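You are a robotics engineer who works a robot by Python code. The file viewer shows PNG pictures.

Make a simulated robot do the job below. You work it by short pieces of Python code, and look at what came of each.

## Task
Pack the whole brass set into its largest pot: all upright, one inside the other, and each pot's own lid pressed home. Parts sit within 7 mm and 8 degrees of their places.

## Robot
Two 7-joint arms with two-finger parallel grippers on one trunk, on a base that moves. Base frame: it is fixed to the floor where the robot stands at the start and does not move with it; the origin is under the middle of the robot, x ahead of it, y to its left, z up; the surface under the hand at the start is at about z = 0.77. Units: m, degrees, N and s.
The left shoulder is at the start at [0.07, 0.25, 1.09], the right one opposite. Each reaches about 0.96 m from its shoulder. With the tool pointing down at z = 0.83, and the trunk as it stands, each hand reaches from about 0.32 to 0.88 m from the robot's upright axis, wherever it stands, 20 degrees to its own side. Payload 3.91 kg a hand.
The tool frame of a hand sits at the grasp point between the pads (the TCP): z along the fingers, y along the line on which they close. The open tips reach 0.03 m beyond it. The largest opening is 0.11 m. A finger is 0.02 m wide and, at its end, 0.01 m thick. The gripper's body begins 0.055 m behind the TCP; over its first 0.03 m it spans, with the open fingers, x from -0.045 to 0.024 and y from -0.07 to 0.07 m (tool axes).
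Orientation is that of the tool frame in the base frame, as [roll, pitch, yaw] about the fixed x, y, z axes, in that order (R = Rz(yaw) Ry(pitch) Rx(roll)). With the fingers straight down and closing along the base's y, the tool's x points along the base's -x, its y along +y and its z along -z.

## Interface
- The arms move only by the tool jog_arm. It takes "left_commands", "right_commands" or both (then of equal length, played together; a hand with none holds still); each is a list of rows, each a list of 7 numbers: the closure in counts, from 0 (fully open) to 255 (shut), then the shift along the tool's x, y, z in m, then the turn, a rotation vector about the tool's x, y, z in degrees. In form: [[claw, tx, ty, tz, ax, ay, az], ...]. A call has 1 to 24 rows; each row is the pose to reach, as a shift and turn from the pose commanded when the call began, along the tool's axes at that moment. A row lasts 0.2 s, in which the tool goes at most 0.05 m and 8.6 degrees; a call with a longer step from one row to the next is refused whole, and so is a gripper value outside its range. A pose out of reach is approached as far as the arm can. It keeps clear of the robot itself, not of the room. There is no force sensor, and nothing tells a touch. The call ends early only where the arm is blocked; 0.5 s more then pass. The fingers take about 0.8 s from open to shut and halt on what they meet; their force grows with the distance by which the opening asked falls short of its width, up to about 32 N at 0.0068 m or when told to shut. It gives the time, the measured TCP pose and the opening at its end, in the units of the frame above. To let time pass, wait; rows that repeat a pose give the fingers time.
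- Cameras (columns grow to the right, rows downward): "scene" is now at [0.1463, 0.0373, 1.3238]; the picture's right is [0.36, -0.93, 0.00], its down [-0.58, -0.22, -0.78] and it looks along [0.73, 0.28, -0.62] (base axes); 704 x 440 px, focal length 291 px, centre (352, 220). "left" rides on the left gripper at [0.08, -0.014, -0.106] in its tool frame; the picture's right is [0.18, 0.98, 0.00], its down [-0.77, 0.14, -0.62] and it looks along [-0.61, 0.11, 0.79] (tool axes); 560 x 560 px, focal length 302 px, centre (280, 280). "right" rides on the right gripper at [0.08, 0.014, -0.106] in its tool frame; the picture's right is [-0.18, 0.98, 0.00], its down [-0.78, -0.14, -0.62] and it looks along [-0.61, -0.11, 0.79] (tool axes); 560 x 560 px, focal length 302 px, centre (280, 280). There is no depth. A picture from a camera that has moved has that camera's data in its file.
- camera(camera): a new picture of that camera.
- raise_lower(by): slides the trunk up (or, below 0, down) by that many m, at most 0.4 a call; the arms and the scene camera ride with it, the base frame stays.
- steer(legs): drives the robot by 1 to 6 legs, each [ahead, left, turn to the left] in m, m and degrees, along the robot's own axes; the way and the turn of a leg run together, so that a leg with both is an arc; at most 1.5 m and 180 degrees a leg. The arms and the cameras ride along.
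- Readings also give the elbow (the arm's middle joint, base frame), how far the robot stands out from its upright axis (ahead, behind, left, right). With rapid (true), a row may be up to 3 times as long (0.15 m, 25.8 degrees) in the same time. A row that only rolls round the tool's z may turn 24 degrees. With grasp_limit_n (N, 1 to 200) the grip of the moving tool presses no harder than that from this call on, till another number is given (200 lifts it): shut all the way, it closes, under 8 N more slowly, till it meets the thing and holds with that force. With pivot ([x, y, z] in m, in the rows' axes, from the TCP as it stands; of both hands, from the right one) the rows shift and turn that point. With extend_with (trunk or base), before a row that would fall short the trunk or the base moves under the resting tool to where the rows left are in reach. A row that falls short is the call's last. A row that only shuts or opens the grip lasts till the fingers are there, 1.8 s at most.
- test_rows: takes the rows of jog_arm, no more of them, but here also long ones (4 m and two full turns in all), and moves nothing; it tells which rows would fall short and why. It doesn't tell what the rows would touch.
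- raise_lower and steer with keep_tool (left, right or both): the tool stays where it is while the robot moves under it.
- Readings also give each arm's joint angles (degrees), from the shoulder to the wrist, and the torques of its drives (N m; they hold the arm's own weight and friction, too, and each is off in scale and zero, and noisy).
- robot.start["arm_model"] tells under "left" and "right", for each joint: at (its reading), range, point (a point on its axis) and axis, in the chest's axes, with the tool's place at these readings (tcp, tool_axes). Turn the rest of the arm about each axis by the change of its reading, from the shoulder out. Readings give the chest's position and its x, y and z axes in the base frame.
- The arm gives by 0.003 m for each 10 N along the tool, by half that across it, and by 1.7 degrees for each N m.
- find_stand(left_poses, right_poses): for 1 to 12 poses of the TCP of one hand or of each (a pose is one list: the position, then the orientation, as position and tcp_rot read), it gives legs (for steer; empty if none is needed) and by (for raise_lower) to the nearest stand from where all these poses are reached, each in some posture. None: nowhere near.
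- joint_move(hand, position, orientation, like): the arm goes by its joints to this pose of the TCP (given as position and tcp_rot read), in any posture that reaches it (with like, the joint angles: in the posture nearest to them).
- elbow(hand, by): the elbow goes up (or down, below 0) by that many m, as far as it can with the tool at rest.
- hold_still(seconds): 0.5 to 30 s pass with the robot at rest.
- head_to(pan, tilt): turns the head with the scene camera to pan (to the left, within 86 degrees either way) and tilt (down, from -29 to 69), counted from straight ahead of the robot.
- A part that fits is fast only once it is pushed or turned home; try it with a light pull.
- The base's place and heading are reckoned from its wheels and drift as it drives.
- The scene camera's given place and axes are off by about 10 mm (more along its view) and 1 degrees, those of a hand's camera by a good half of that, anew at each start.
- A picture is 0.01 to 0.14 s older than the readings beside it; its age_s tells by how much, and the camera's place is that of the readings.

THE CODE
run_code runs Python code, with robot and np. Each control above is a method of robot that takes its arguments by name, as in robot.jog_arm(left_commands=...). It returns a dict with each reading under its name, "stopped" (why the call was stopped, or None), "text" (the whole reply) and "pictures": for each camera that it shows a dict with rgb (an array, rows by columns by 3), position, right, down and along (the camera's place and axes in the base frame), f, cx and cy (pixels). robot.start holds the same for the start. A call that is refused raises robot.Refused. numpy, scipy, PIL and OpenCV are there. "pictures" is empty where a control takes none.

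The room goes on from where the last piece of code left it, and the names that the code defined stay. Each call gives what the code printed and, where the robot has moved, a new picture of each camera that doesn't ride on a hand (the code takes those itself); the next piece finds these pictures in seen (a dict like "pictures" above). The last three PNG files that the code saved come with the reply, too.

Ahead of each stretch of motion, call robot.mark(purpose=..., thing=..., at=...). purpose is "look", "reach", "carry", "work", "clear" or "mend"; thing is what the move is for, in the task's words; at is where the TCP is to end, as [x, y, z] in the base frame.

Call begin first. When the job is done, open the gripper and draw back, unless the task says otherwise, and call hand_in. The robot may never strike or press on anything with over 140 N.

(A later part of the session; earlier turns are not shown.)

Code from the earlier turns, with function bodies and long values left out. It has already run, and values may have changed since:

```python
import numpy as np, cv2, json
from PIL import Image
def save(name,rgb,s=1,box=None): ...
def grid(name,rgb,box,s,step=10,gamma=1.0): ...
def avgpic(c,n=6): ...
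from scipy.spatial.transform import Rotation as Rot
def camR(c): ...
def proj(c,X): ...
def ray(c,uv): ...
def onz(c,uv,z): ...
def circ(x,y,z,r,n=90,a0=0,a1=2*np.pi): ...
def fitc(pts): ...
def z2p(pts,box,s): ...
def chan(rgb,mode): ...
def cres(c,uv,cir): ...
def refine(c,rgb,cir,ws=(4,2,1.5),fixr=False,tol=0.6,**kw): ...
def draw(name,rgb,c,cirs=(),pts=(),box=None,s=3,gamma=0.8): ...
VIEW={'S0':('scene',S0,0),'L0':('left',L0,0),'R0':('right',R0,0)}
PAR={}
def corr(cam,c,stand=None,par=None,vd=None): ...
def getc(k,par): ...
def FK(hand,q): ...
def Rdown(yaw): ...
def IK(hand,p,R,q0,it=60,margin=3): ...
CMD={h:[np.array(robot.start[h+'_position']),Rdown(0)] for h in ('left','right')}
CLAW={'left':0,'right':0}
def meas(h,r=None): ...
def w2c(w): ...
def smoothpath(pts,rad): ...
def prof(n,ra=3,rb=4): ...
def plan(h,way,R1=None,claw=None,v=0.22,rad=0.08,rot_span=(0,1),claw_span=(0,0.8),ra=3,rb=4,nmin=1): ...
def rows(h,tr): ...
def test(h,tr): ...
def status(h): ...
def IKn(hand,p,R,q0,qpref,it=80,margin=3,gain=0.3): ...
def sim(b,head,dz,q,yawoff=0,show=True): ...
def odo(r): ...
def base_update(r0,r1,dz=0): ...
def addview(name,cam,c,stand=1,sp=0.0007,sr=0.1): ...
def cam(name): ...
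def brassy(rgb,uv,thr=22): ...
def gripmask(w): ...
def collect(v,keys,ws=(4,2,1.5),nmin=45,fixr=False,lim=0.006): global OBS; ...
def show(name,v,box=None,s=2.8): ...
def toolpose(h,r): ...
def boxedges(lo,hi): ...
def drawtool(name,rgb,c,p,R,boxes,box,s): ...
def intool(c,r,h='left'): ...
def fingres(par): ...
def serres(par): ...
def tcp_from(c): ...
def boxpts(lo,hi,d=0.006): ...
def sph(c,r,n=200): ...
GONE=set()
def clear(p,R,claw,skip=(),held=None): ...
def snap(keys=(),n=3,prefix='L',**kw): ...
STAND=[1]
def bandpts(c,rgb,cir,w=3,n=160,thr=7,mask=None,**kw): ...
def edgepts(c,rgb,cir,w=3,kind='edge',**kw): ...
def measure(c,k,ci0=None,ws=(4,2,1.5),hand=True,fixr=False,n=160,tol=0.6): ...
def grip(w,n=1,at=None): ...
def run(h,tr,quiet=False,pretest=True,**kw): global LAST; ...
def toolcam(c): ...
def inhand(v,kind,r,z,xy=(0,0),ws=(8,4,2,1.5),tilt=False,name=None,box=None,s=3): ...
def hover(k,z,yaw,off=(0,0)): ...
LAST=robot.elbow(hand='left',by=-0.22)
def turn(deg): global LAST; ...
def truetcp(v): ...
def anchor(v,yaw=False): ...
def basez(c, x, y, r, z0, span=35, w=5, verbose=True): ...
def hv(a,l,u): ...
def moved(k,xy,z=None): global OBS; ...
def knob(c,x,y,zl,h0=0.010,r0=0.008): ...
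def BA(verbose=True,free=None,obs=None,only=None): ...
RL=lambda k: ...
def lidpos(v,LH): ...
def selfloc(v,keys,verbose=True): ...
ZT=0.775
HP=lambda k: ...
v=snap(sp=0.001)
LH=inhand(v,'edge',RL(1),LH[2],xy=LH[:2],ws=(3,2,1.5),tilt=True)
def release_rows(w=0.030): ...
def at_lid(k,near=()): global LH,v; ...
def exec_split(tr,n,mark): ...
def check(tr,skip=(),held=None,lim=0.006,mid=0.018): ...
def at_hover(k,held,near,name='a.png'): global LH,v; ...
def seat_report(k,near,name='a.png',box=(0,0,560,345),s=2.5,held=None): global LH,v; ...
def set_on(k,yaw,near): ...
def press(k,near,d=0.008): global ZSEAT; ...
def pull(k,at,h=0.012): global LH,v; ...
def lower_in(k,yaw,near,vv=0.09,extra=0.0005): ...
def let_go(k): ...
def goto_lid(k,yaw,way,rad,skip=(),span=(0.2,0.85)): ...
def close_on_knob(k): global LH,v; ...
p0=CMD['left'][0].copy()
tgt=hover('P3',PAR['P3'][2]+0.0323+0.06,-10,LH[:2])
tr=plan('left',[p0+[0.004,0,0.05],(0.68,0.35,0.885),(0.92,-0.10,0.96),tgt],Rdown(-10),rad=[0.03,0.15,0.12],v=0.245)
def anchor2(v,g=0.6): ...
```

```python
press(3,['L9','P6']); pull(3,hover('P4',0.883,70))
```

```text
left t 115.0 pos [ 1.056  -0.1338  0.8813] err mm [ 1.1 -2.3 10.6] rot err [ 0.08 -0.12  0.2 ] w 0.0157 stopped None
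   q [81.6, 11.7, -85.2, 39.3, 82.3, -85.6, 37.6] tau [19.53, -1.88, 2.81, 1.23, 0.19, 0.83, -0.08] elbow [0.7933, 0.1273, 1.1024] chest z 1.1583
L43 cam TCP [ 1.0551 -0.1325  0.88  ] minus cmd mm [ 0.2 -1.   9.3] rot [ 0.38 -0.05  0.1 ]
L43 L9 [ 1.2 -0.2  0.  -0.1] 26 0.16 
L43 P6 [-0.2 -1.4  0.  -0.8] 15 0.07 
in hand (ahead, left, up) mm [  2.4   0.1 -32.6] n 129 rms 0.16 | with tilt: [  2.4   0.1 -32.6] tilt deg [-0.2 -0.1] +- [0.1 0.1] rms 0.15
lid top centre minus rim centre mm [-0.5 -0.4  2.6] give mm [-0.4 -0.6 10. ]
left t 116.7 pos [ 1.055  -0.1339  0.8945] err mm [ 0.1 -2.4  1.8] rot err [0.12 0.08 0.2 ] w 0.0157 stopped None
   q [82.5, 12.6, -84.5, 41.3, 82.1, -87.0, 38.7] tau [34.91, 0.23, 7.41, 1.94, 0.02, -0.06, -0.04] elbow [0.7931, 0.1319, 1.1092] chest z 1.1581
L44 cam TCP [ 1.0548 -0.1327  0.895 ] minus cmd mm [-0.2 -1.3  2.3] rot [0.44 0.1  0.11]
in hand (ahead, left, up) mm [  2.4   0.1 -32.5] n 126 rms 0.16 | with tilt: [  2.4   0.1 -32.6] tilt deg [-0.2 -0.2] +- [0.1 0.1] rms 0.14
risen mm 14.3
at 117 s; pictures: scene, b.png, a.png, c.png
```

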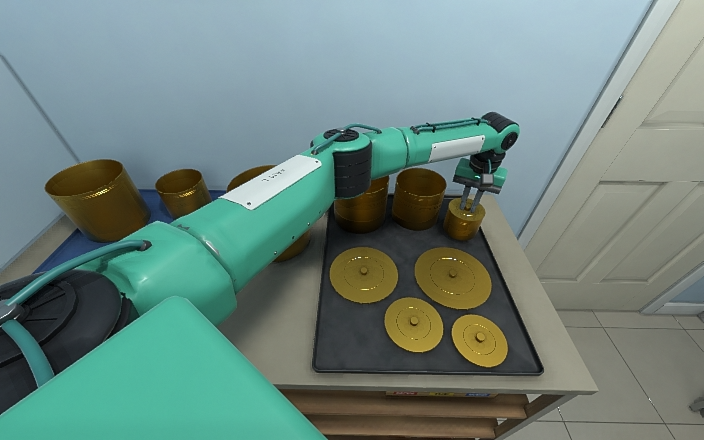

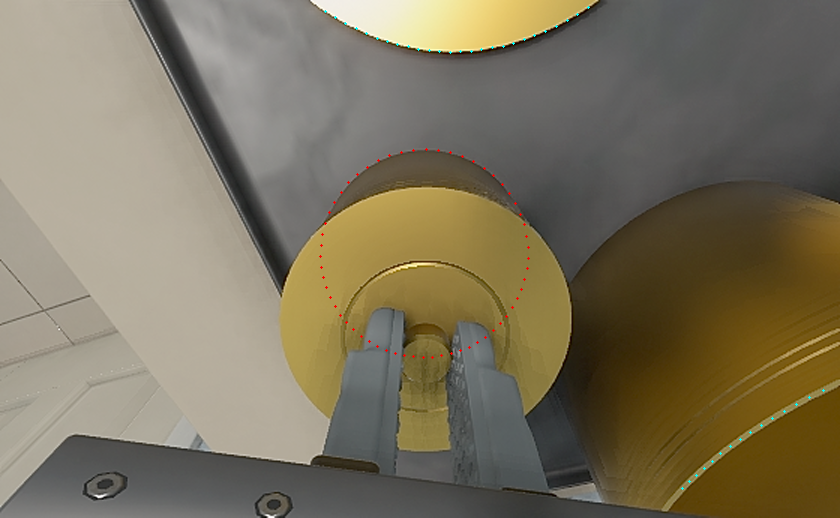

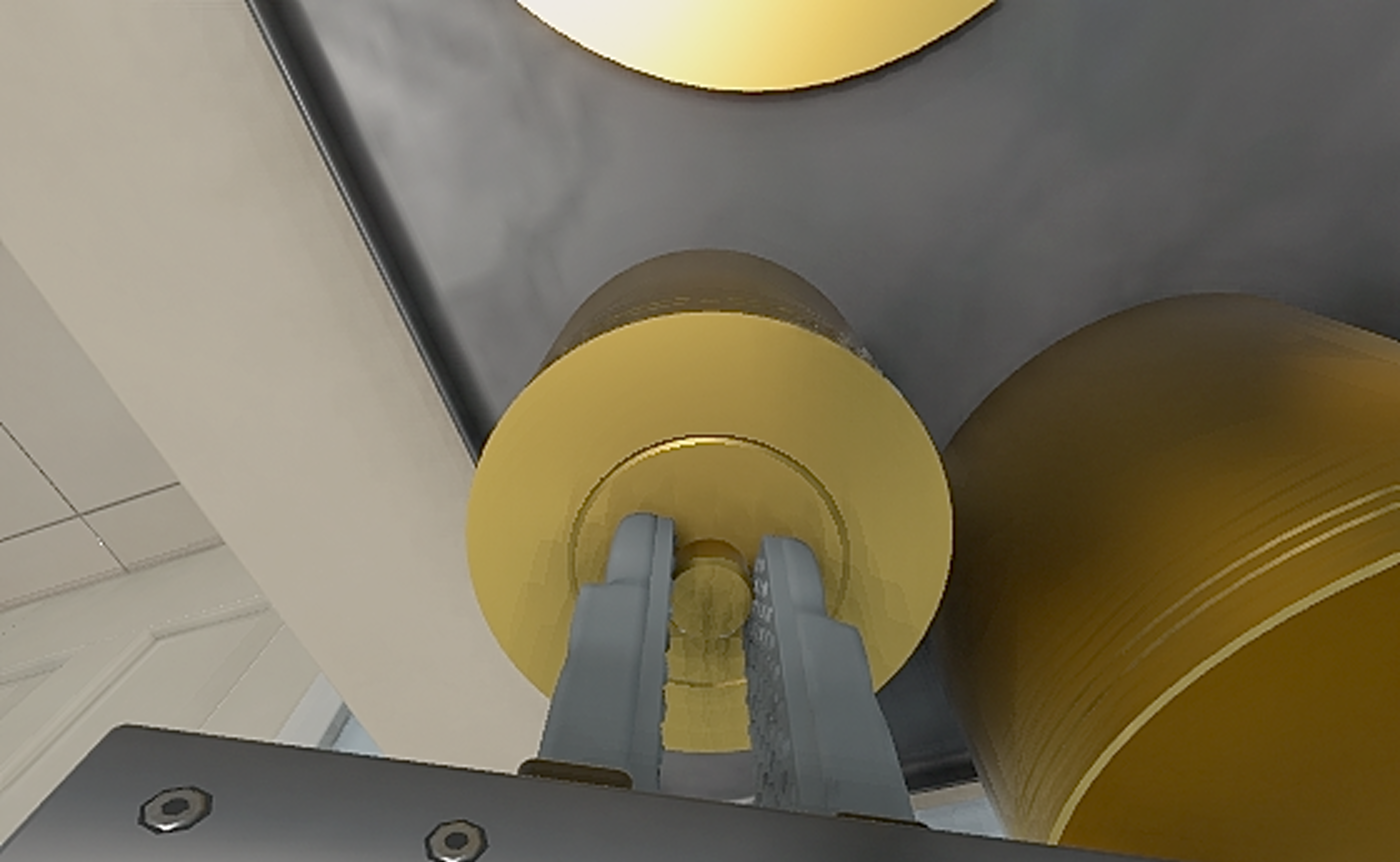

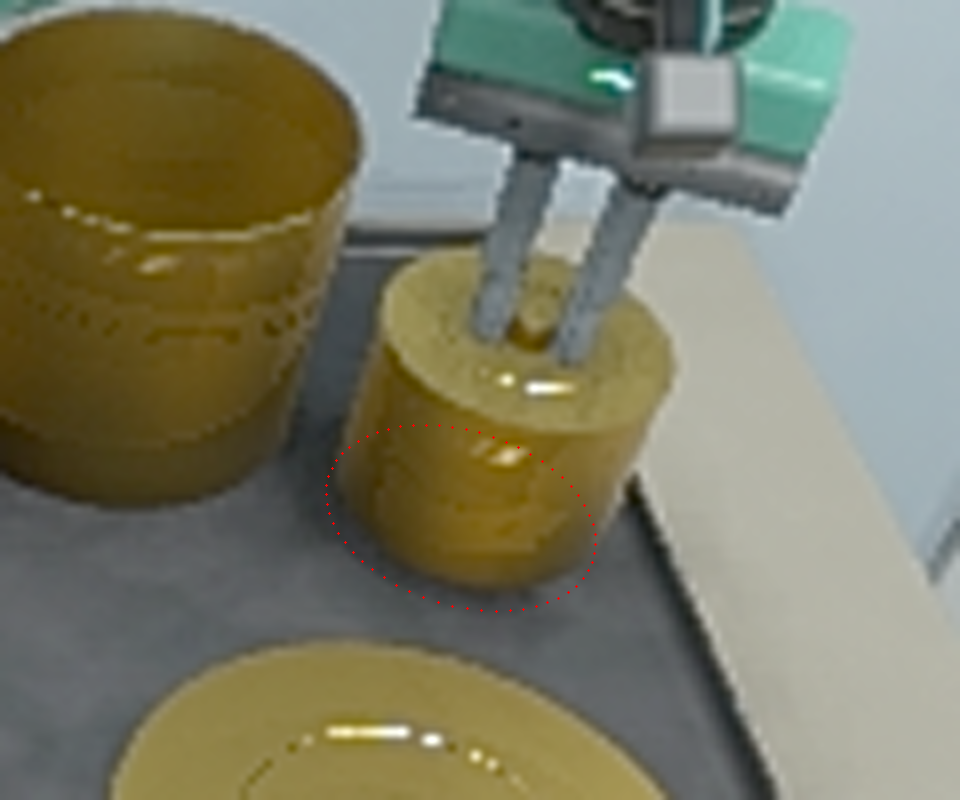

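```python
GONE.add('P3'); anchor2(v)
p0=CMD['left'][0].copy()
tgt=hover('P4',PAR['P4'][2]+HP(3)+0.0325+0.025,60,LH[:2])
tr=plan('left',[p0+[-0.015,-0.012,0.04],(0.88,-0.07,0.95),(0.665,0.42,0.98),tgt+[0.05,-0.03,0.008],tgt],Rdown(60),rad=[0.03,0.15,0.15,0.05],v=0.245)
check(tr,held=(RL(3),HP(3))); test('left',tr)
```

```text
anchor shift mm [ 0.2 -1.1  2.3] rot [0.44 0.11 0.15]
least clearance (0.0225, 'held', 'P6') at row 1 of 25 ; in transit (0.0286, 'held', 'P4')
24 rows: left hand would fall short: row 22, 23, 24 (row 22: joint 2, 6 at its end (1 is at the shoulder); short by 0.015 m and 1.0 degrees; another posture of the arm reaches the last pose; with extend_with the robot looks for a place from which the rows are in reach)
at 117 s; pictures: scene
```

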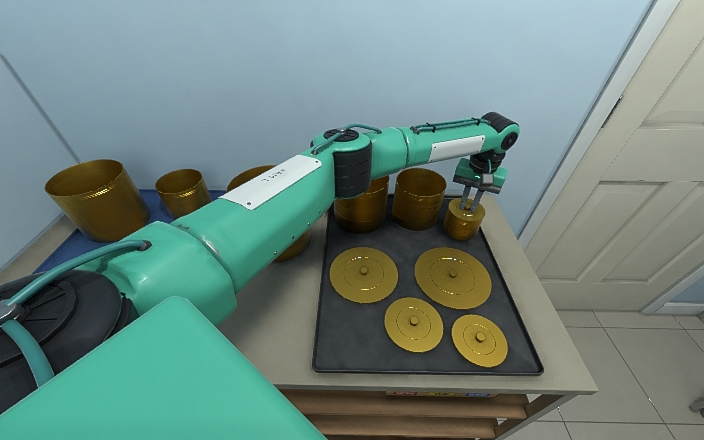

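```python
z0=np.array(LAST['left_position'])
LAST=robot.raise_lower(by=0.09)
for h in CMD: CMD[h][0]=CMD[h][0]+[0,0,0.09]
status('left'); print(np.array(LAST['left_position'])-z0)
p0=CMD['left'][0].copy()
tr=plan('left',[(0.88,-0.05,0.985),(0.665,0.42,0.99),tgt+[0.05,-0.03,0.004],tgt],Rdown(60),rad=[0.15,0.15,0.05],v=0.245)
check(tr,held=(RL(3),HP(3))); test('left',tr)
run('left',tr); at_hover(4,3,['L7','L6'])
```

```text
left t 118.4 pos [ 1.0544 -0.1332  0.984 ] err mm [-0.6 -1.1 -0.7] rot err [0.12 0.08 0.05] w 0.0157 stopped None
   q [82.3, 12.5, -84.7, 41.2, 82.2, -86.7, 38.7] tau [34.43, -0.41, 7.47, 2.02, 0.1, -0.1, -0.02] elbow [0.791, 0.1321, 1.2008] chest z 1.252
[-0.0006  0.0007  0.0895]
least clearance (0.0183, 'held', 'P6') at row 2 of 24 ; in transit (0.0183, 'held', 'P6')
24 rows: every row is in reach
left t 124.6 pos [0.4881 0.644  0.9933] err mm [ 2.1  1.9 -0.7] rot err [-0.14 -0.04 -0.1 ] w 0.0157 stopped None
   q [62.9, 146.8, -104.1, 113.8, 101.6, -54.9, 40.2] tau [-11.86, 8.73, 8.25, -1.47, 0.03, 0.03, 0.03] elbow [0.2073, 0.5211, 1.3938] chest z 1.2486
L45 cam TCP [0.4893 0.6441 0.9917] minus cmd mm [ 3.2  2.  -2.3] rot [-0.02  0.14 -0.25]
in hand (ahead, left, up) mm [  2.4   0.  -32.5] n 117 rms 0.20 | with tilt: [  2.4   0.1 -32.6] tilt deg [-0.1 -0.2] +- [0.1 0.1] rms 0.19
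L45 P4 [ 0.6 -0.6  0.  -0.1] 73 0.12 
L45 L7 [-0.1 -0.7  0.  -0.2] 91 0.13 
L45 L6 [-0.5 -0.1  0.  -0.4] 96 0.09 
P4 [0.4872 0.644  0.8633 0.0535] +- [0.4 0.5 0.6 0.1]
v_L45 [-0.0006  0.0003  0.0011 -0.0004 -0.0005  0.0007] +- [0.4 0.5 0.5 1.2 1.3 1. ]
lid top centre minus rim centre mm [ 2.3  2.2 97. ]
at 125 s; pictures: scene, a.png
```

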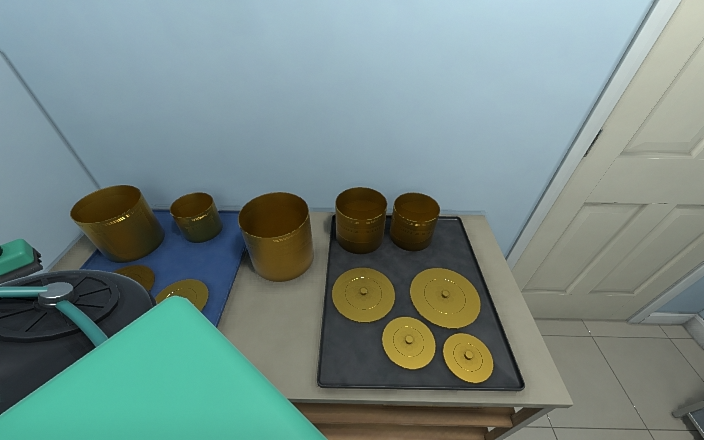

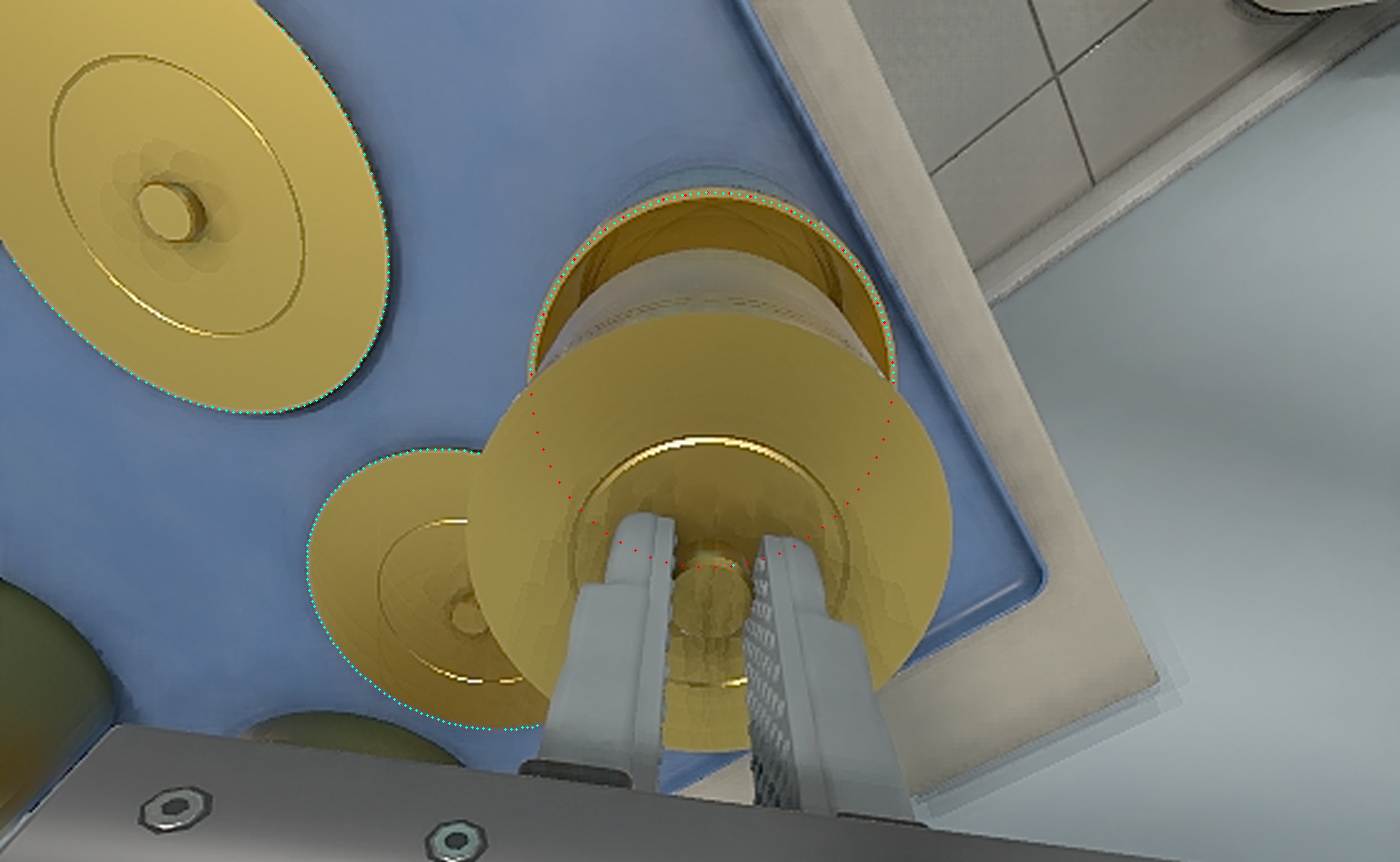

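```python
def lower_in(k,yaw,near,vv=0.09,extra=0.0005,g=0.7,bias=(0,0)):
    anchor2(v,g); zs=PAR['P%d'%k][2]-0.0124-LH[2]
    tgt=hover('P%d'%k,zs-extra,yaw,LH[:2]-np.array(bias)); p0=CMD['left'][0]
    tr=plan('left',[np.r_[tgt[:2],p0[2]-0.010],tgt],Rdown(yaw),v=vv,rad=0.005,rb=4,ra=4,rot_span=(0,0.3))
    check(tr,skip=['P%d'%k]); run('left',tr); seat_report(k,['P%d'%k]+list(near),held=k-1)
    d=lidpos(v,LH)-PAR['P%d'%k][:3]; print('offset in hand frame mm',np.round((Rot.from_euler('z',-yaw,degrees=True).apply(d))*1000,1))
lower_in(4,60,['L7','L6'])
```

```text
anchor shift mm [ 2.4  2.1 -1.2] rot [-0.04  0.11 -0.16]
least clearance (0.0746, 'body', 'P4') at row 10 of 10 ; in transit None
left t 126.9 pos [0.4856 0.6402 0.8851] err mm [-0.5 -1.8  2.2] rot err [-0.09  0.05 -0.1 ] w 0.0157 stopped None
   q [60.5, 134.2, -119.8, 109.1, 98.0, -35.9, 44.7] tau [-9.95, 10.37, 6.21, -0.56, 0.04, 0.08, -0.03] elbow [0.2784, 0.5623, 1.3747] chest z 1.2499
L46 cam TCP [0.4864 0.6413 0.8835] minus cmd mm [ 0.4 -0.7  0.6] rot [-0.11  0.27 -0.25]
L46 P4 [ 0.4  0.   0.  -0.1] 110 0.17 
L46 L7 [-0.1 -1.1  0.  -0.7] 37 0.1 
L46 L6 [-0.3  0.1  0.  -0.4] 67 0.15 
in hand (ahead, left, up) mm [  2.5   0.1 -32.6] n 97 rms 0.14 | with tilt: [  2.5   0.2 -32.6] tilt deg [-0.3 -0.1] +- [0.1 0.2] rms 0.12
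lid top centre minus rim centre mm [ -0.5  -1.  -12.1] give mm [-0.4 -1.1  0.8]
offset in hand frame mm [ -1.1  -0.1 -12.1]
at 127 s; pictures: scene, a.png
```

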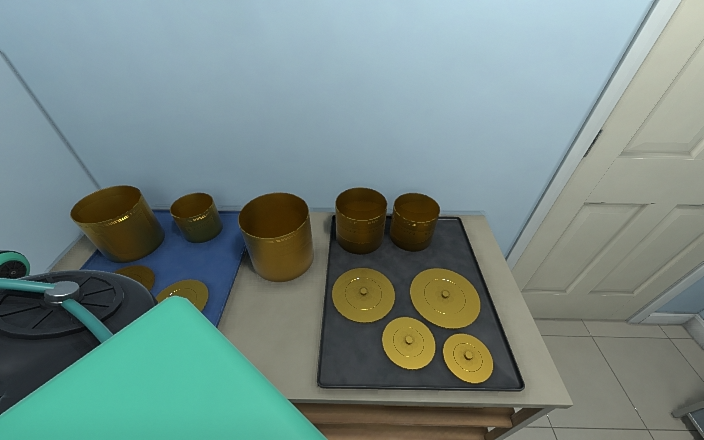

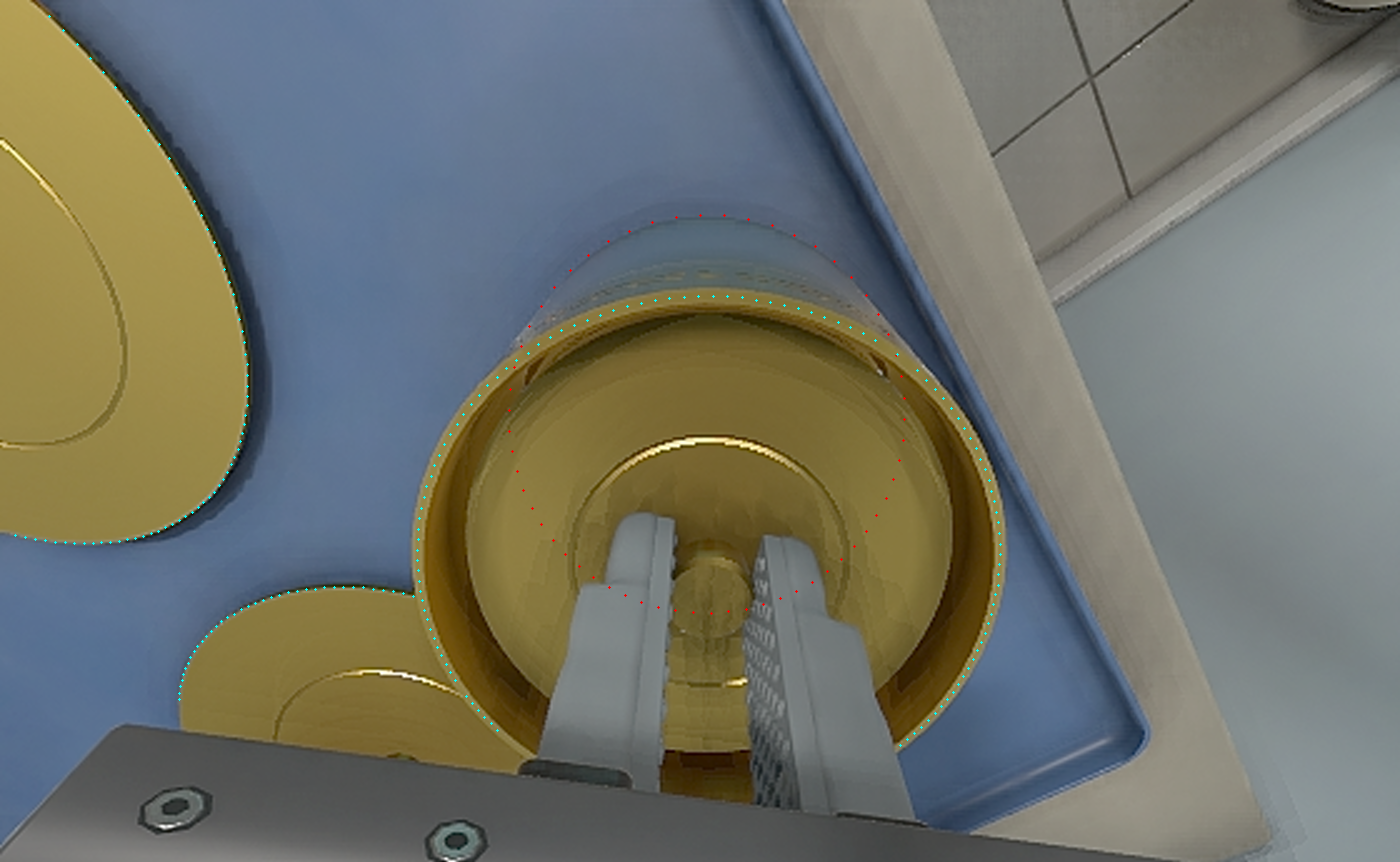

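```python
def fetch_lid(k,yaw,way,rad,near,go=True):
    # way: offsets/points after the start; tests the whole path before the fingers open
    c0=CLAW['left']; CLAW['left']=w2c(0.03)
    try:
        tr,tgt=goto_lid(k,yaw,way,rad,skip=['P%d'%k])
        tt=[tr[int(round(i))] for i in np.linspace(0,len(tr)-1,min(24,len(tr)))]
        t=robot.test_rows(left_commands=rows('left',tt))['text']; print(len(tr),'rows',t)
    finally: CLAW['left']=c0
    if 'every row is in reach' not in t or not go: return
    robot.mark(purpose="clear",thing="closed pot %d"%(k-1),at=[float(x) for x in CMD['left'][0]])
    run('left',release_rows(),quiet=True)
    robot.mark(purpose="reach",thing="lid %d"%k,at=[float(x) for x in tgt])
    run('left',tr); at_lid(k,near)
anchor2(v); p0=CMD['left'][0].copy()
fetch_lid(4,-15,[p0+[0.004,-0.002,0.055],(0.70,0.33,0.92)],[0.03,0.25],['L5','L9'])
```

```text
anchor shift mm [-0.4 -1.1  0.8] rot [-0.05  0.15 -0.16]
least clearance (0.0678, 'back', 'P9') at row 10 of 24 ; in transit (0.0678, 'back', 'P9')
24 rows every row is in reach
left t 133.3 pos [ 0.7418 -0.1896  0.8134] err mm [ 2.9 -0.6  1.7] rot err [-0.17  0.15  0.3 ] w 0.0337 stopped None
   q [60.5, 17.3, -88.8, 90.5, 61.6, -82.6, 80.0] tau [22.15, -1.02, 8.32, 4.79, -0.02, -0.08, 0.01] elbow [0.7517, 0.1796, 1.0596] chest z 1.2503
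L47 cam TCP [ 0.7406 -0.1884  0.8104] minus cmd mm [ 1.7  0.7 -1.3] rot [0.09 0.2  0.19]
in hand (ahead, left, up) mm [ -2.4  -2.2 -32.4] n 164 rms 0.16 | with tilt: [ -2.4  -2.2 -32.5] tilt deg [ 0.2 -0.2] +- [0.1 0.1] rms 0.12
L47 L4 [-1.1 -0.9  0.  -0.5] 132 0.13 
L47 L5 [-0.9 -1.9  0.  -0.4] 73 0.13 
L47 L9 [-1.4 -1.9  0.  -0.1] 26 0.13
at 133 s; pictures: scene, a.png
```

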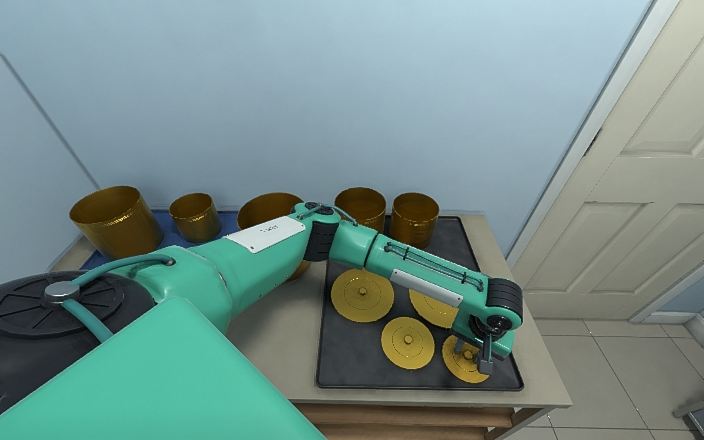

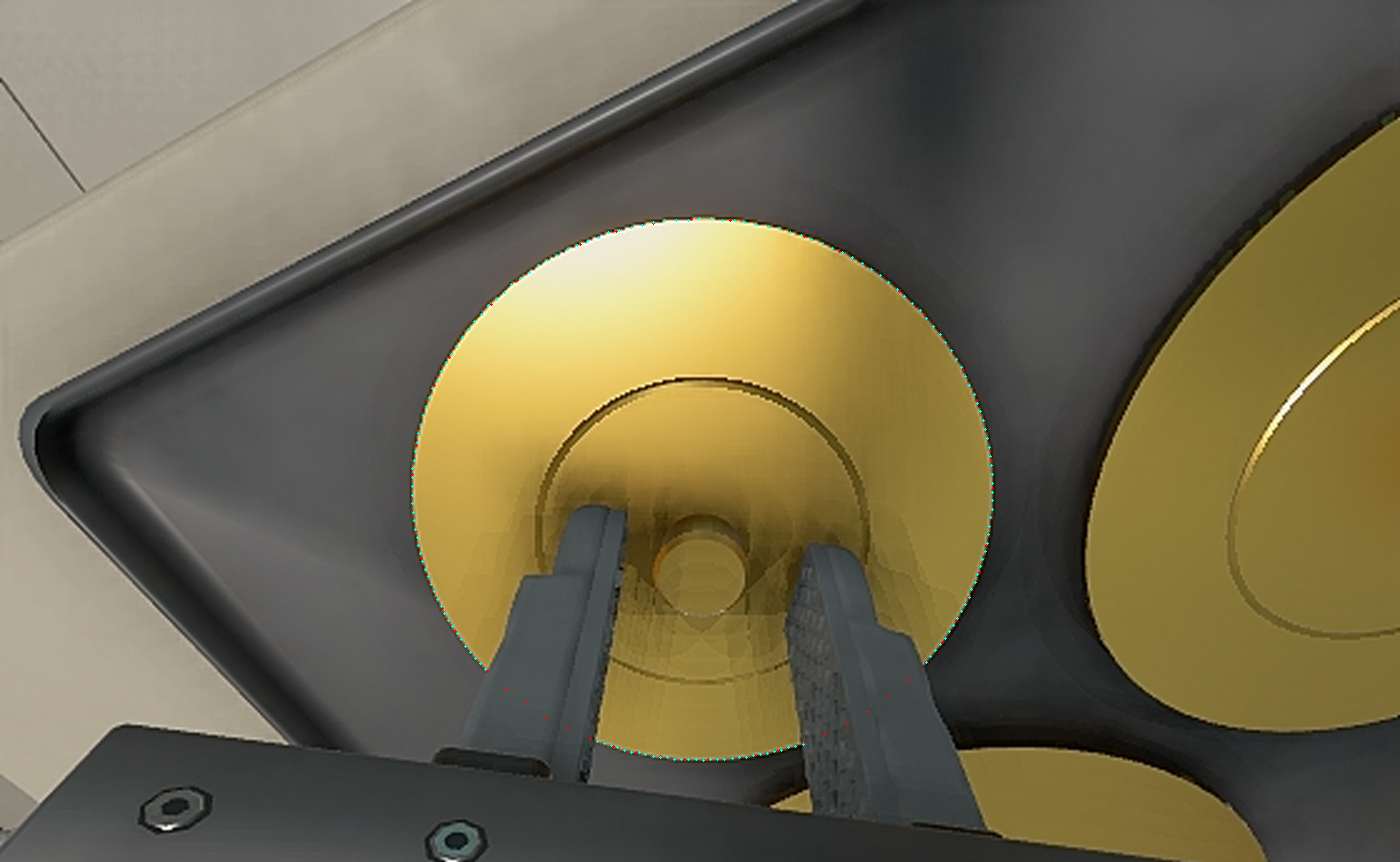

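```python
def carry(k,held,yaw,way,rad,zh,near,thing,zend,vv=0.245,pack=False,span=(0,1)):
    tgt=hover('P%d'%k,zh,yaw,LH[:2])
    tr=plan('left',list(way)+[tgt],Rdown(yaw),rad=rad,v=vv,rot_span=span)
    check(tr,held=(RL(held),HP(held) if pack else 0.007))
    tt=[tr[int(round(i))] for i in np.linspace(0,len(tr)-1,min(24,len(tr)))]
    t=robot.test_rows(left_commands=rows('left',tt))['text']; print(len(tr),'rows',t)
    if 'every row is in reach' not in t: return
    robot.mark(purpose="carry",thing=thing,at=[float(x) for x in np.r_[tgt[:2],zend]])
    run('left',tr); at_hover(k,held,near)
close_on_knob(4); p0=CMD['left'][0].copy()
carry(4,4,60,[p0+[0,0.003,0.05],(0.70,0.35,0.935),(0.54,0.60,0.965)],[0.03,0.25,0.05],PAR['P4'][2]+0.0324+0.06,['L7','L6'],"lid 4",PAR['P4'][2]+0.035)
```

```text
anchor shift mm [ 2.5  1.6 -0.2] rot [0.06 0.23 0.32]
L48 cam TCP [ 0.7399 -0.1885  0.8115] minus cmd mm [ 0.3  0.2 -0.7] rot [ 0.16  0.25 -0.14]
in hand (ahead, left, up) mm [ -1.5   0.1 -32.5] n 164 rms 0.15 | with tilt: [ -1.5   0.1 -32.6] tilt deg [ 0.1 -0.3] +- [0.1 0.1] rms 0.11
width 0.0161
least clearance (0.0493, 'held', 'P9') at row 13 of 23 ; in transit (0.0493, 'held', 'P9')
23 rows every row is in reach
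left t 139.6 pos [0.4919 0.6442 0.9567] err mm [ 3.8 -1.1  1. ] rot err [-0.04  0.14 -0.2 ] w 0.0161 stopped None
   q [58.4, 141.8, -109.0, 112.2, 103.0, -45.9, 40.4] tau [-10.41, 9.88, 6.91, -1.09, 0.02, 0.06, 0.0] elbow [0.2427, 0.5407, 1.3988] chest z 1.2476
L49 cam TCP [0.4913 0.6456 0.9557] minus cmd mm [3.2 0.2 0. ] rot [-0.11  0.14 -0.24]
in hand (ahead, left, up) mm [ -1.6   0.1 -32.6] n 136 rms 0.23 | with tilt: [ -1.6   0.1 -32.7] tilt deg [ 0.1 -0.4] +- [0.1 0.1] rms 0.18
L49 P4 [-0.1 -0.2  0.  -0.5] 34 0.18 
L49 L7 [-0.2  0.7  0.   0.4] 52 0.13 
L49 L6 [ 0.1  0.5  0.  -0.1] 84 0.14 
P4 [0.4872 0.644  0.8634 0.0535] +- [0.4 0.5 0.6 0.1]
v_L49 [ 0.0001 -0.0001  0.0007 -0.0006  0.0017 -0.0004] +- [0.4 0.4 0.5 1.2 1.2 0.8]
lid top centre minus rim centre mm [ 2.6 -0.3 60.4]
at 140 s; pictures: scene, a.png
```

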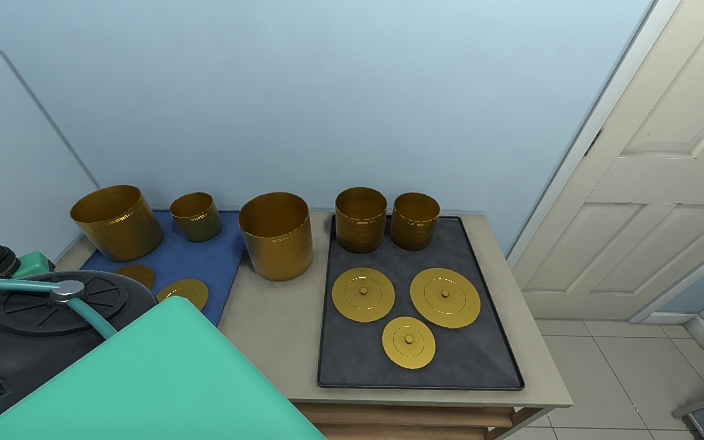

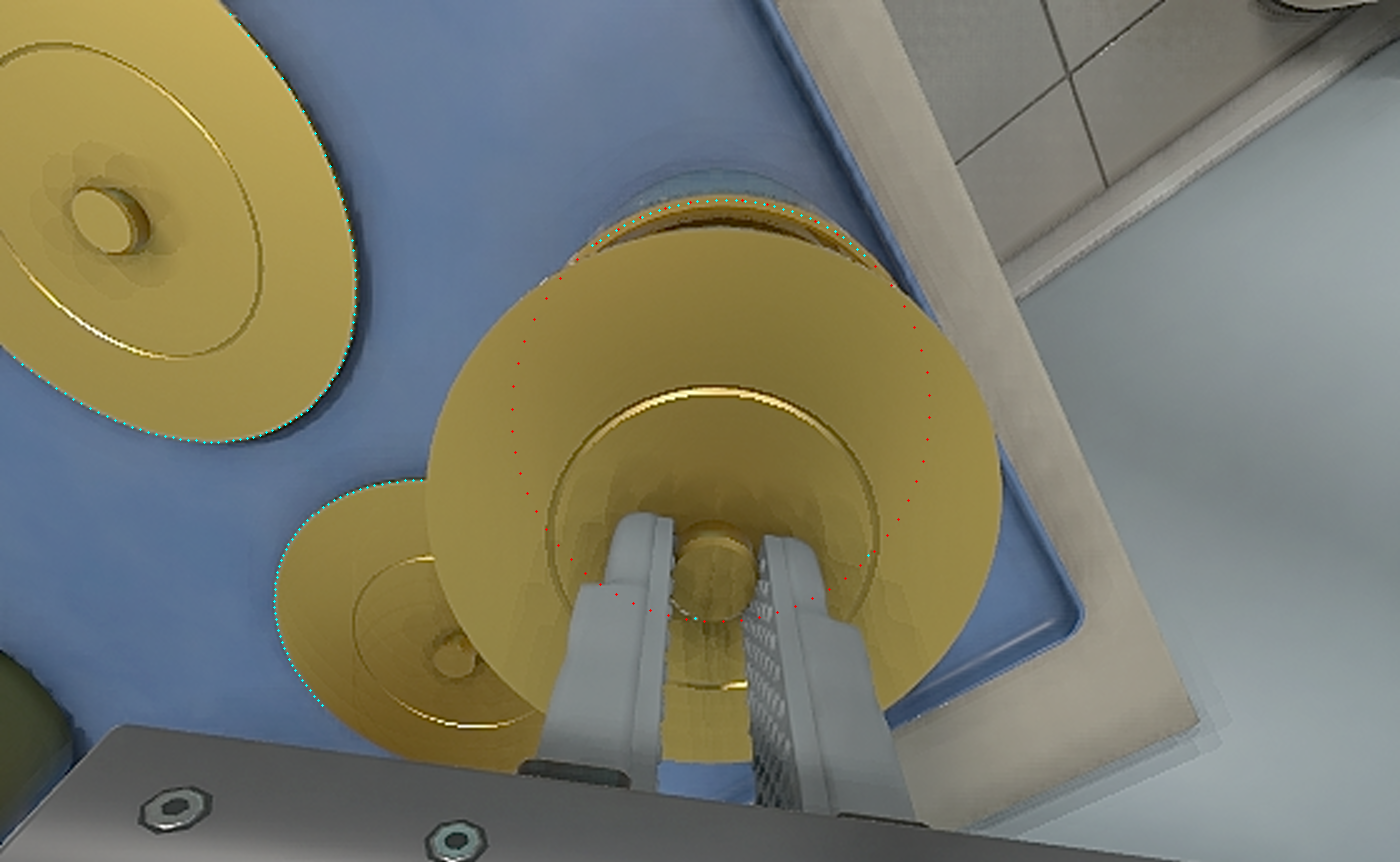

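```python
set_on(4,60,['L7','L6'])
```

```text
anchor shift mm [ 2.8 -0.2  0.7] rot [-0.14  0.24 -0.22]
least clearance (0.0882, 'back', 'P4') at row 8 of 8 ; in transit None
left t 141.5 pos [0.4891 0.645  0.8993] err mm [ 1.  -0.3  2.8] rot err [-0.04  0.14 -0.2 ] w 0.0161 stopped None
   q [61.2, 136.1, -117.3, 109.1, 99.2, -39.4, 42.9] tau [-8.58, 7.15, 4.18, 0.47, 0.18, 0.15, 0.01] elbow [0.2671, 0.5592, 1.3731] chest z 1.2477
L50 cam TCP [0.4902 0.6457 0.8985] minus cmd mm [2.1 0.4 2. ] rot [-0.12  0.22 -0.32]
L50 L7 [ 1.4 -0.5  0.  -0.3] 42 0.13 
L50 L6 [ 1.2  0.1  0.  -0.2] 68 0.14 
in hand (ahead, left, up) mm [ -1.6   0.1 -32.5] n 159 rms 0.16 | with tilt: [ -1.6   0.1 -32.6] tilt deg [ 0.  -0.3] +- [0.1 0.1] rms 0.14
lid top centre minus rim centre mm [0.2 0.  3. ] give mm [0.3 0.1 2.3]
at 141 s; pictures: scene, a.png
```

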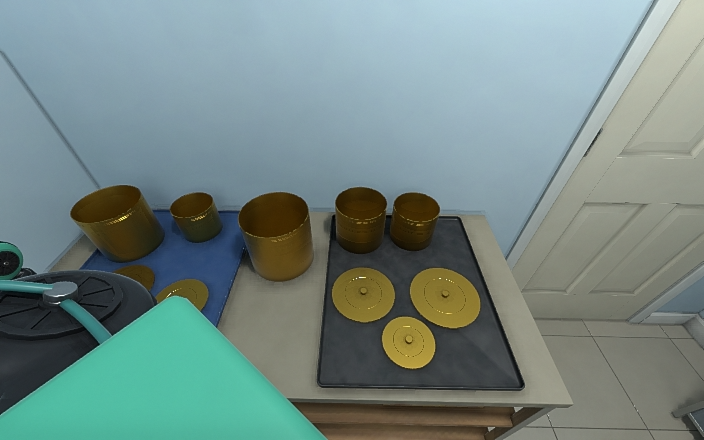

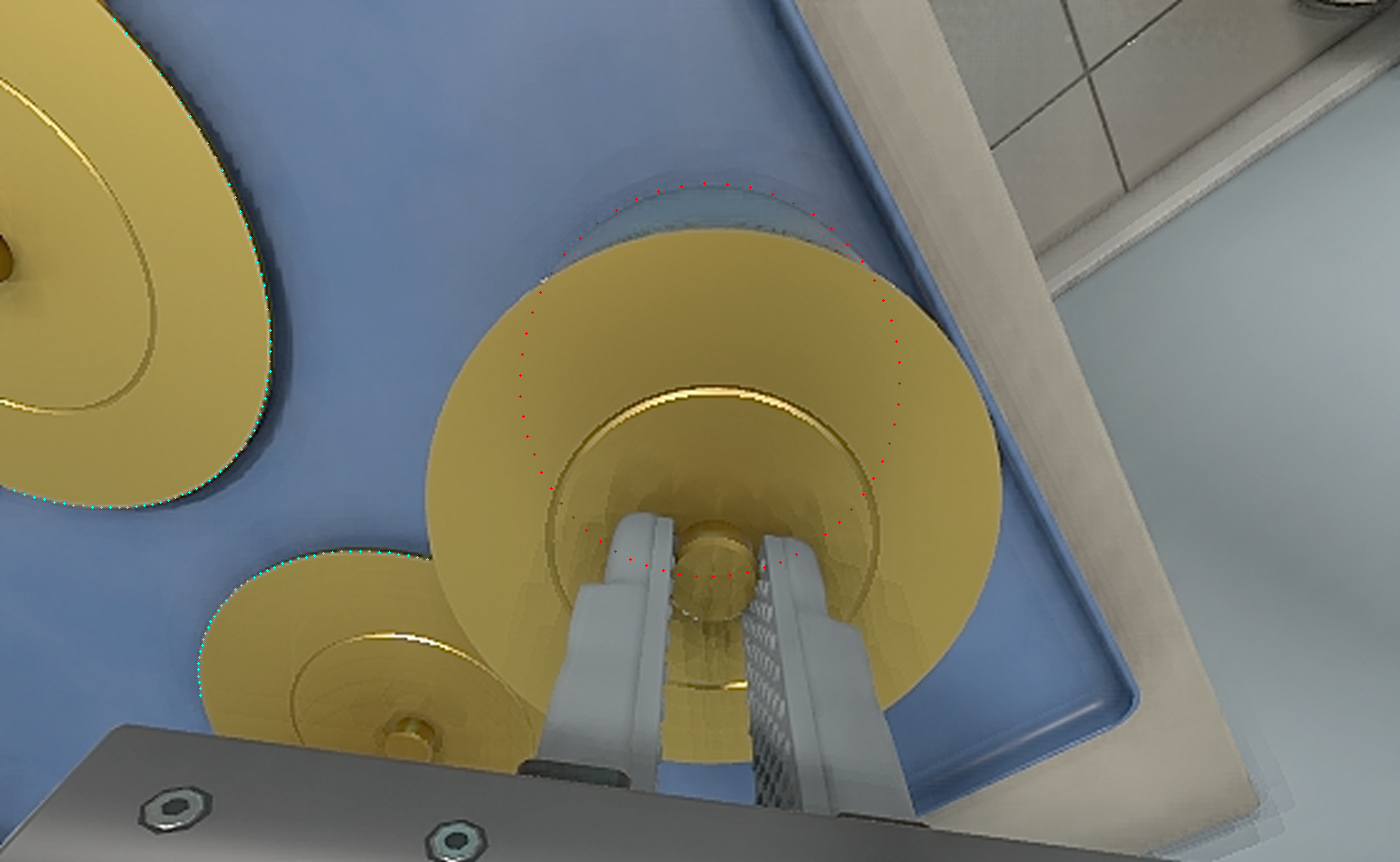

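```python
def pull(k,at,h=0.014):
    global v,LH
    p0=CMD['left'][0].copy(); R=CMD['left'][1]; q=lambda z: np.r_[p0[:2],z]
    robot.mark(purpose="carry",thing="closed pot %d"%k,at=[float(x) for x in at])
    v0=v; t0=np.array(LAST['left_joint torques'])
    run('left',[(255,q(ZSEAT-0.003),R),(255,q(ZSEAT+0.005),R),(255,q(ZSEAT+h),R)])
    v=snap(sp=0.001); LH=inhand(v,'edge',RL(k),LH[2],xy=LH[:2],ws=(3,2,1.5),tilt=True)
    print('risen mm',round((truetcp(v)[0][2]-ZSEAT)*1000,1))
    ims=[draw(None,VIEW[n][1]['rgb'],cam(n),box=(130,0,440,160),s=4,gamma=0.65) for n in (v0,v)]
    Image.fromarray(np.vstack(ims)).save('a.png')
    for n in (v0,v): print('pot bottom in hand',basez(toolcam(VIEW[n][1]),LH[0],LH[1],PAR['P%d'%k][3]+0.0013,LH[2]-HP(k),span=20))
    S=avgpic('scene',3); cs=corr('scene',S,STAND[0]); x,y,z,r=PAR['P%d'%k]; u=proj(cs,[x,y,(z+ZT)/2])[0]
    if u[0]>60: draw('c.png',S['rgb'],cs,[(x,y,ZT,r+.0013)],box=(u[0]-60,u[1]-60,u[0]+60,u[1]+50),s=7,gamma=0.6)
def press(k,near,d=0.008):
    global ZSEAT
    p0=CMD['left'][0].copy(); R=CMD['left'][1]
    robot.mark(purpose="work",thing="lid %d"%k,at=[float(x) for x in truetcp(v)[0]])
    run('left',[(255,p0-[0,0,d/2],R),(255,p0-[0,0,d],R)]); seat_report(k,near,name=None); ZSEAT=truetcp(v)[0][2]
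press(4,['L7','L6']); pull(4,hover('P5',0.902,40))
```

```text
left t 142.1 pos [0.489  0.6447 0.8989] err mm [ 0.9 -0.6 10.4] rot err [ 0.17 -0.1  -0.1 ] w 0.0161 stopped None
   q [61.2, 135.8, -117.5, 108.9, 98.9, -39.0, 43.2] tau [-7.57, 3.05, -0.28, 2.79, 0.52, -0.06, 0.06] elbow [0.2682, 0.5603, 1.3735] chest z 1.2489
L51 cam TCP [0.4882 0.645  0.8984] minus cmd mm [ 0.1 -0.3  9.8] rot [ 0.17  0.14 -0.17]
L51 L7 [-0.5 -0.6  0.  -0.2] 43 0.08 
L51 L6 [-0.4 -0.2  0.  -0.2] 68 0.14 
in hand (ahead, left, up) mm [ -1.6   0.1 -32.3] n 158 rms 0.14 | with tilt: [ -1.6   0.1 -32.3] tilt deg [-0.  -0.1] +- [0.1 0.1] rms 0.14
lid top centre minus rim centre mm [-0.1 -0.2  3. ] give mm [-0.1 -0.3 10.1]
left t 143.0 pos [0.4903 0.6441 0.9101] err mm [ 2.2 -1.2 -2.6] rot err [-0.19 -0.12 -0.2 ] w 0.0161 stopped None
   q [60.1, 137.2, -115.5, 110.1, 100.0, -40.2, 42.7] tau [-10.26, 11.1, 7.04, -1.46, -0.05, 0.06, 0.01] elbow [0.2672, 0.5556, 1.3794] chest z 1.2473
L52 cam TCP [0.4906 0.645  0.9089] minus cmd mm [ 2.5 -0.3 -3.8] rot [-0.22  0.21 -0.3 ]
in hand (ahead, left, up) mm [ -1.6   0.1 -32.3] n 159 rms 0.13 | with tilt: [ -1.6   0.1 -32.3] tilt deg [-0.  -0.1] +- [0.1 0.1] rms 0.13
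risen mm 10.2
pot bottom in hand (np.float64(-0.1232), 12.2)
pot bottom in hand (np.float64(-0.1224), 7.1)
at 143 s; pictures: scene, a.png, c.png
```

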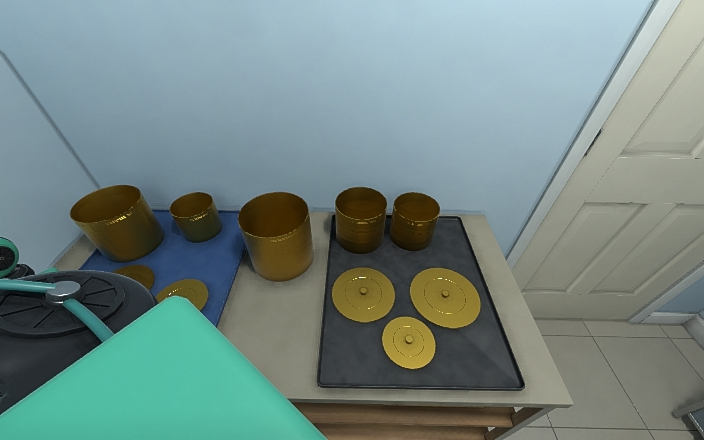

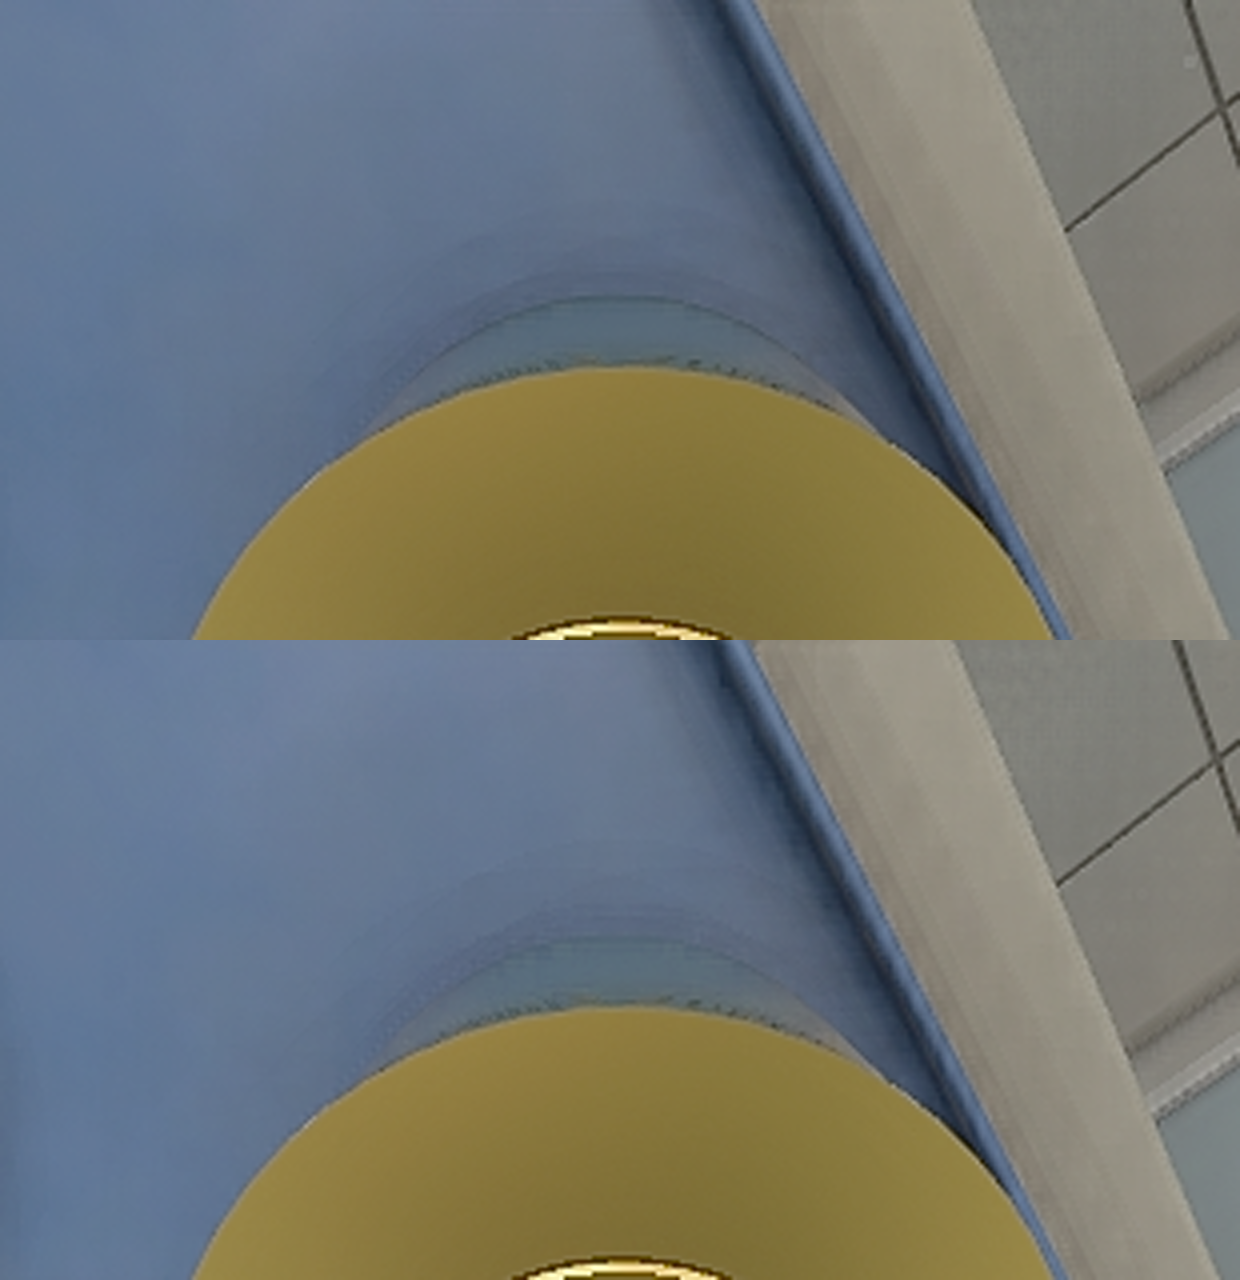

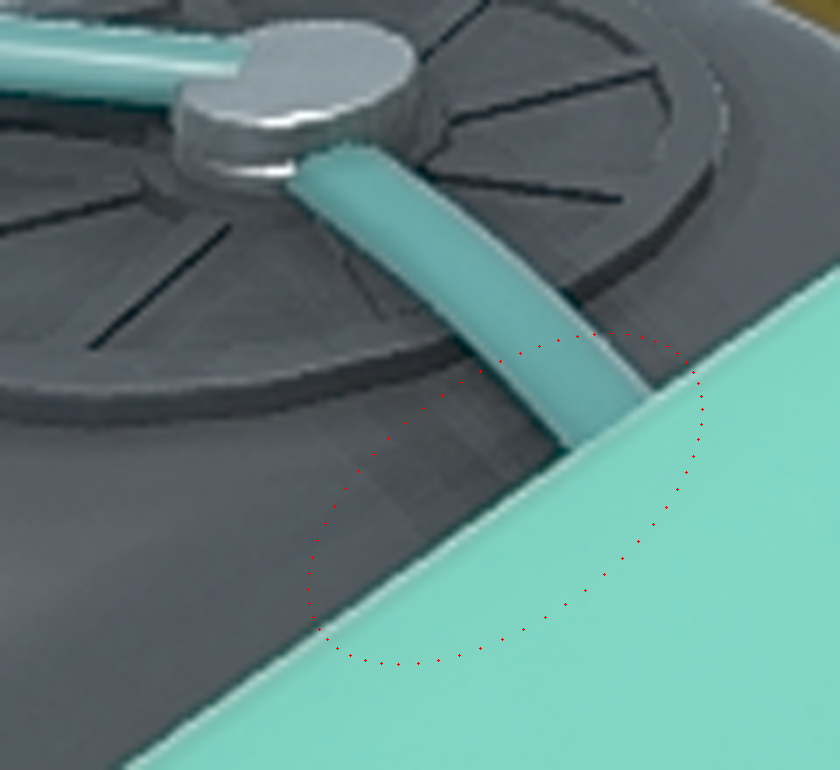

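```python
GONE.add('P4'); anchor2(v); p0=CMD['left'][0].copy()
zh=PAR['P5'][2]+HP(4)+0.0323+0.025
carry(5,4,40,[p0+[0.02,-0.002,0.06],(0.76,0.635,zh+0.012)],[0.04,0.15],zh,['L7','P8','P9'],"closed pot 4",PAR['P5'][2]+0.02,pack=True)
```

```text
anchor shift mm [ 2.2 -0.6 -3.8] rot [-0.22  0.21 -0.26]
least clearance (0.0273, 'held', 'P5') at row 13 of 13 ; in transit (0.028, 'held', 'P5')
13 rows every row is in reach
left t 146.6 pos [0.8982 0.667  1.0314] err mm [-0.3  1.5  1.8] rot err [-0.15 -0.13  0.5 ] w 0.0161 stopped None
   q [50.5, 93.7, -58.8, 62.6, 96.0, -83.6, 29.6] tau [9.62, 19.86, 10.26, -0.85, 0.07, 0.01, -0.01] elbow [0.538, 0.5777, 1.2627] chest z 1.2472
L53 cam TCP [0.8968 0.6679 1.0302] minus cmd mm [-1.6  2.3  0.6] rot [-0.12  0.05  0.32]
in hand (ahead, left, up) mm [ -1.5   0.1 -32.4] n 107 rms 0.14 | with tilt: [ -1.5   0.1 -32.3] tilt deg [-0.2 -0.3] +- [0.2 0.1] rms 0.13
L53 P5 [-0.8  0.   0.  -0. ] 58 0.1 
L53 L7 [-0.7  0.   0.   0.1] 39 0.12 
L53 P8 [-0.7  0.1  0.   0.1] 88 0.16 
P5 [0.8972 0.6646 0.8814 0.061 ] +- [0.3 0.3 0.5 0.1]
v_L53 [ 0.0007 -0.0001  0.0001 -0.      0.0002  0.0001] +- [0.4 0.4 0.4 1.3 1.1 0.9]
lid top centre minus rim centre mm [ -1.2   2.3 116.5]
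at 147 s; pictures: scene, a.png
```

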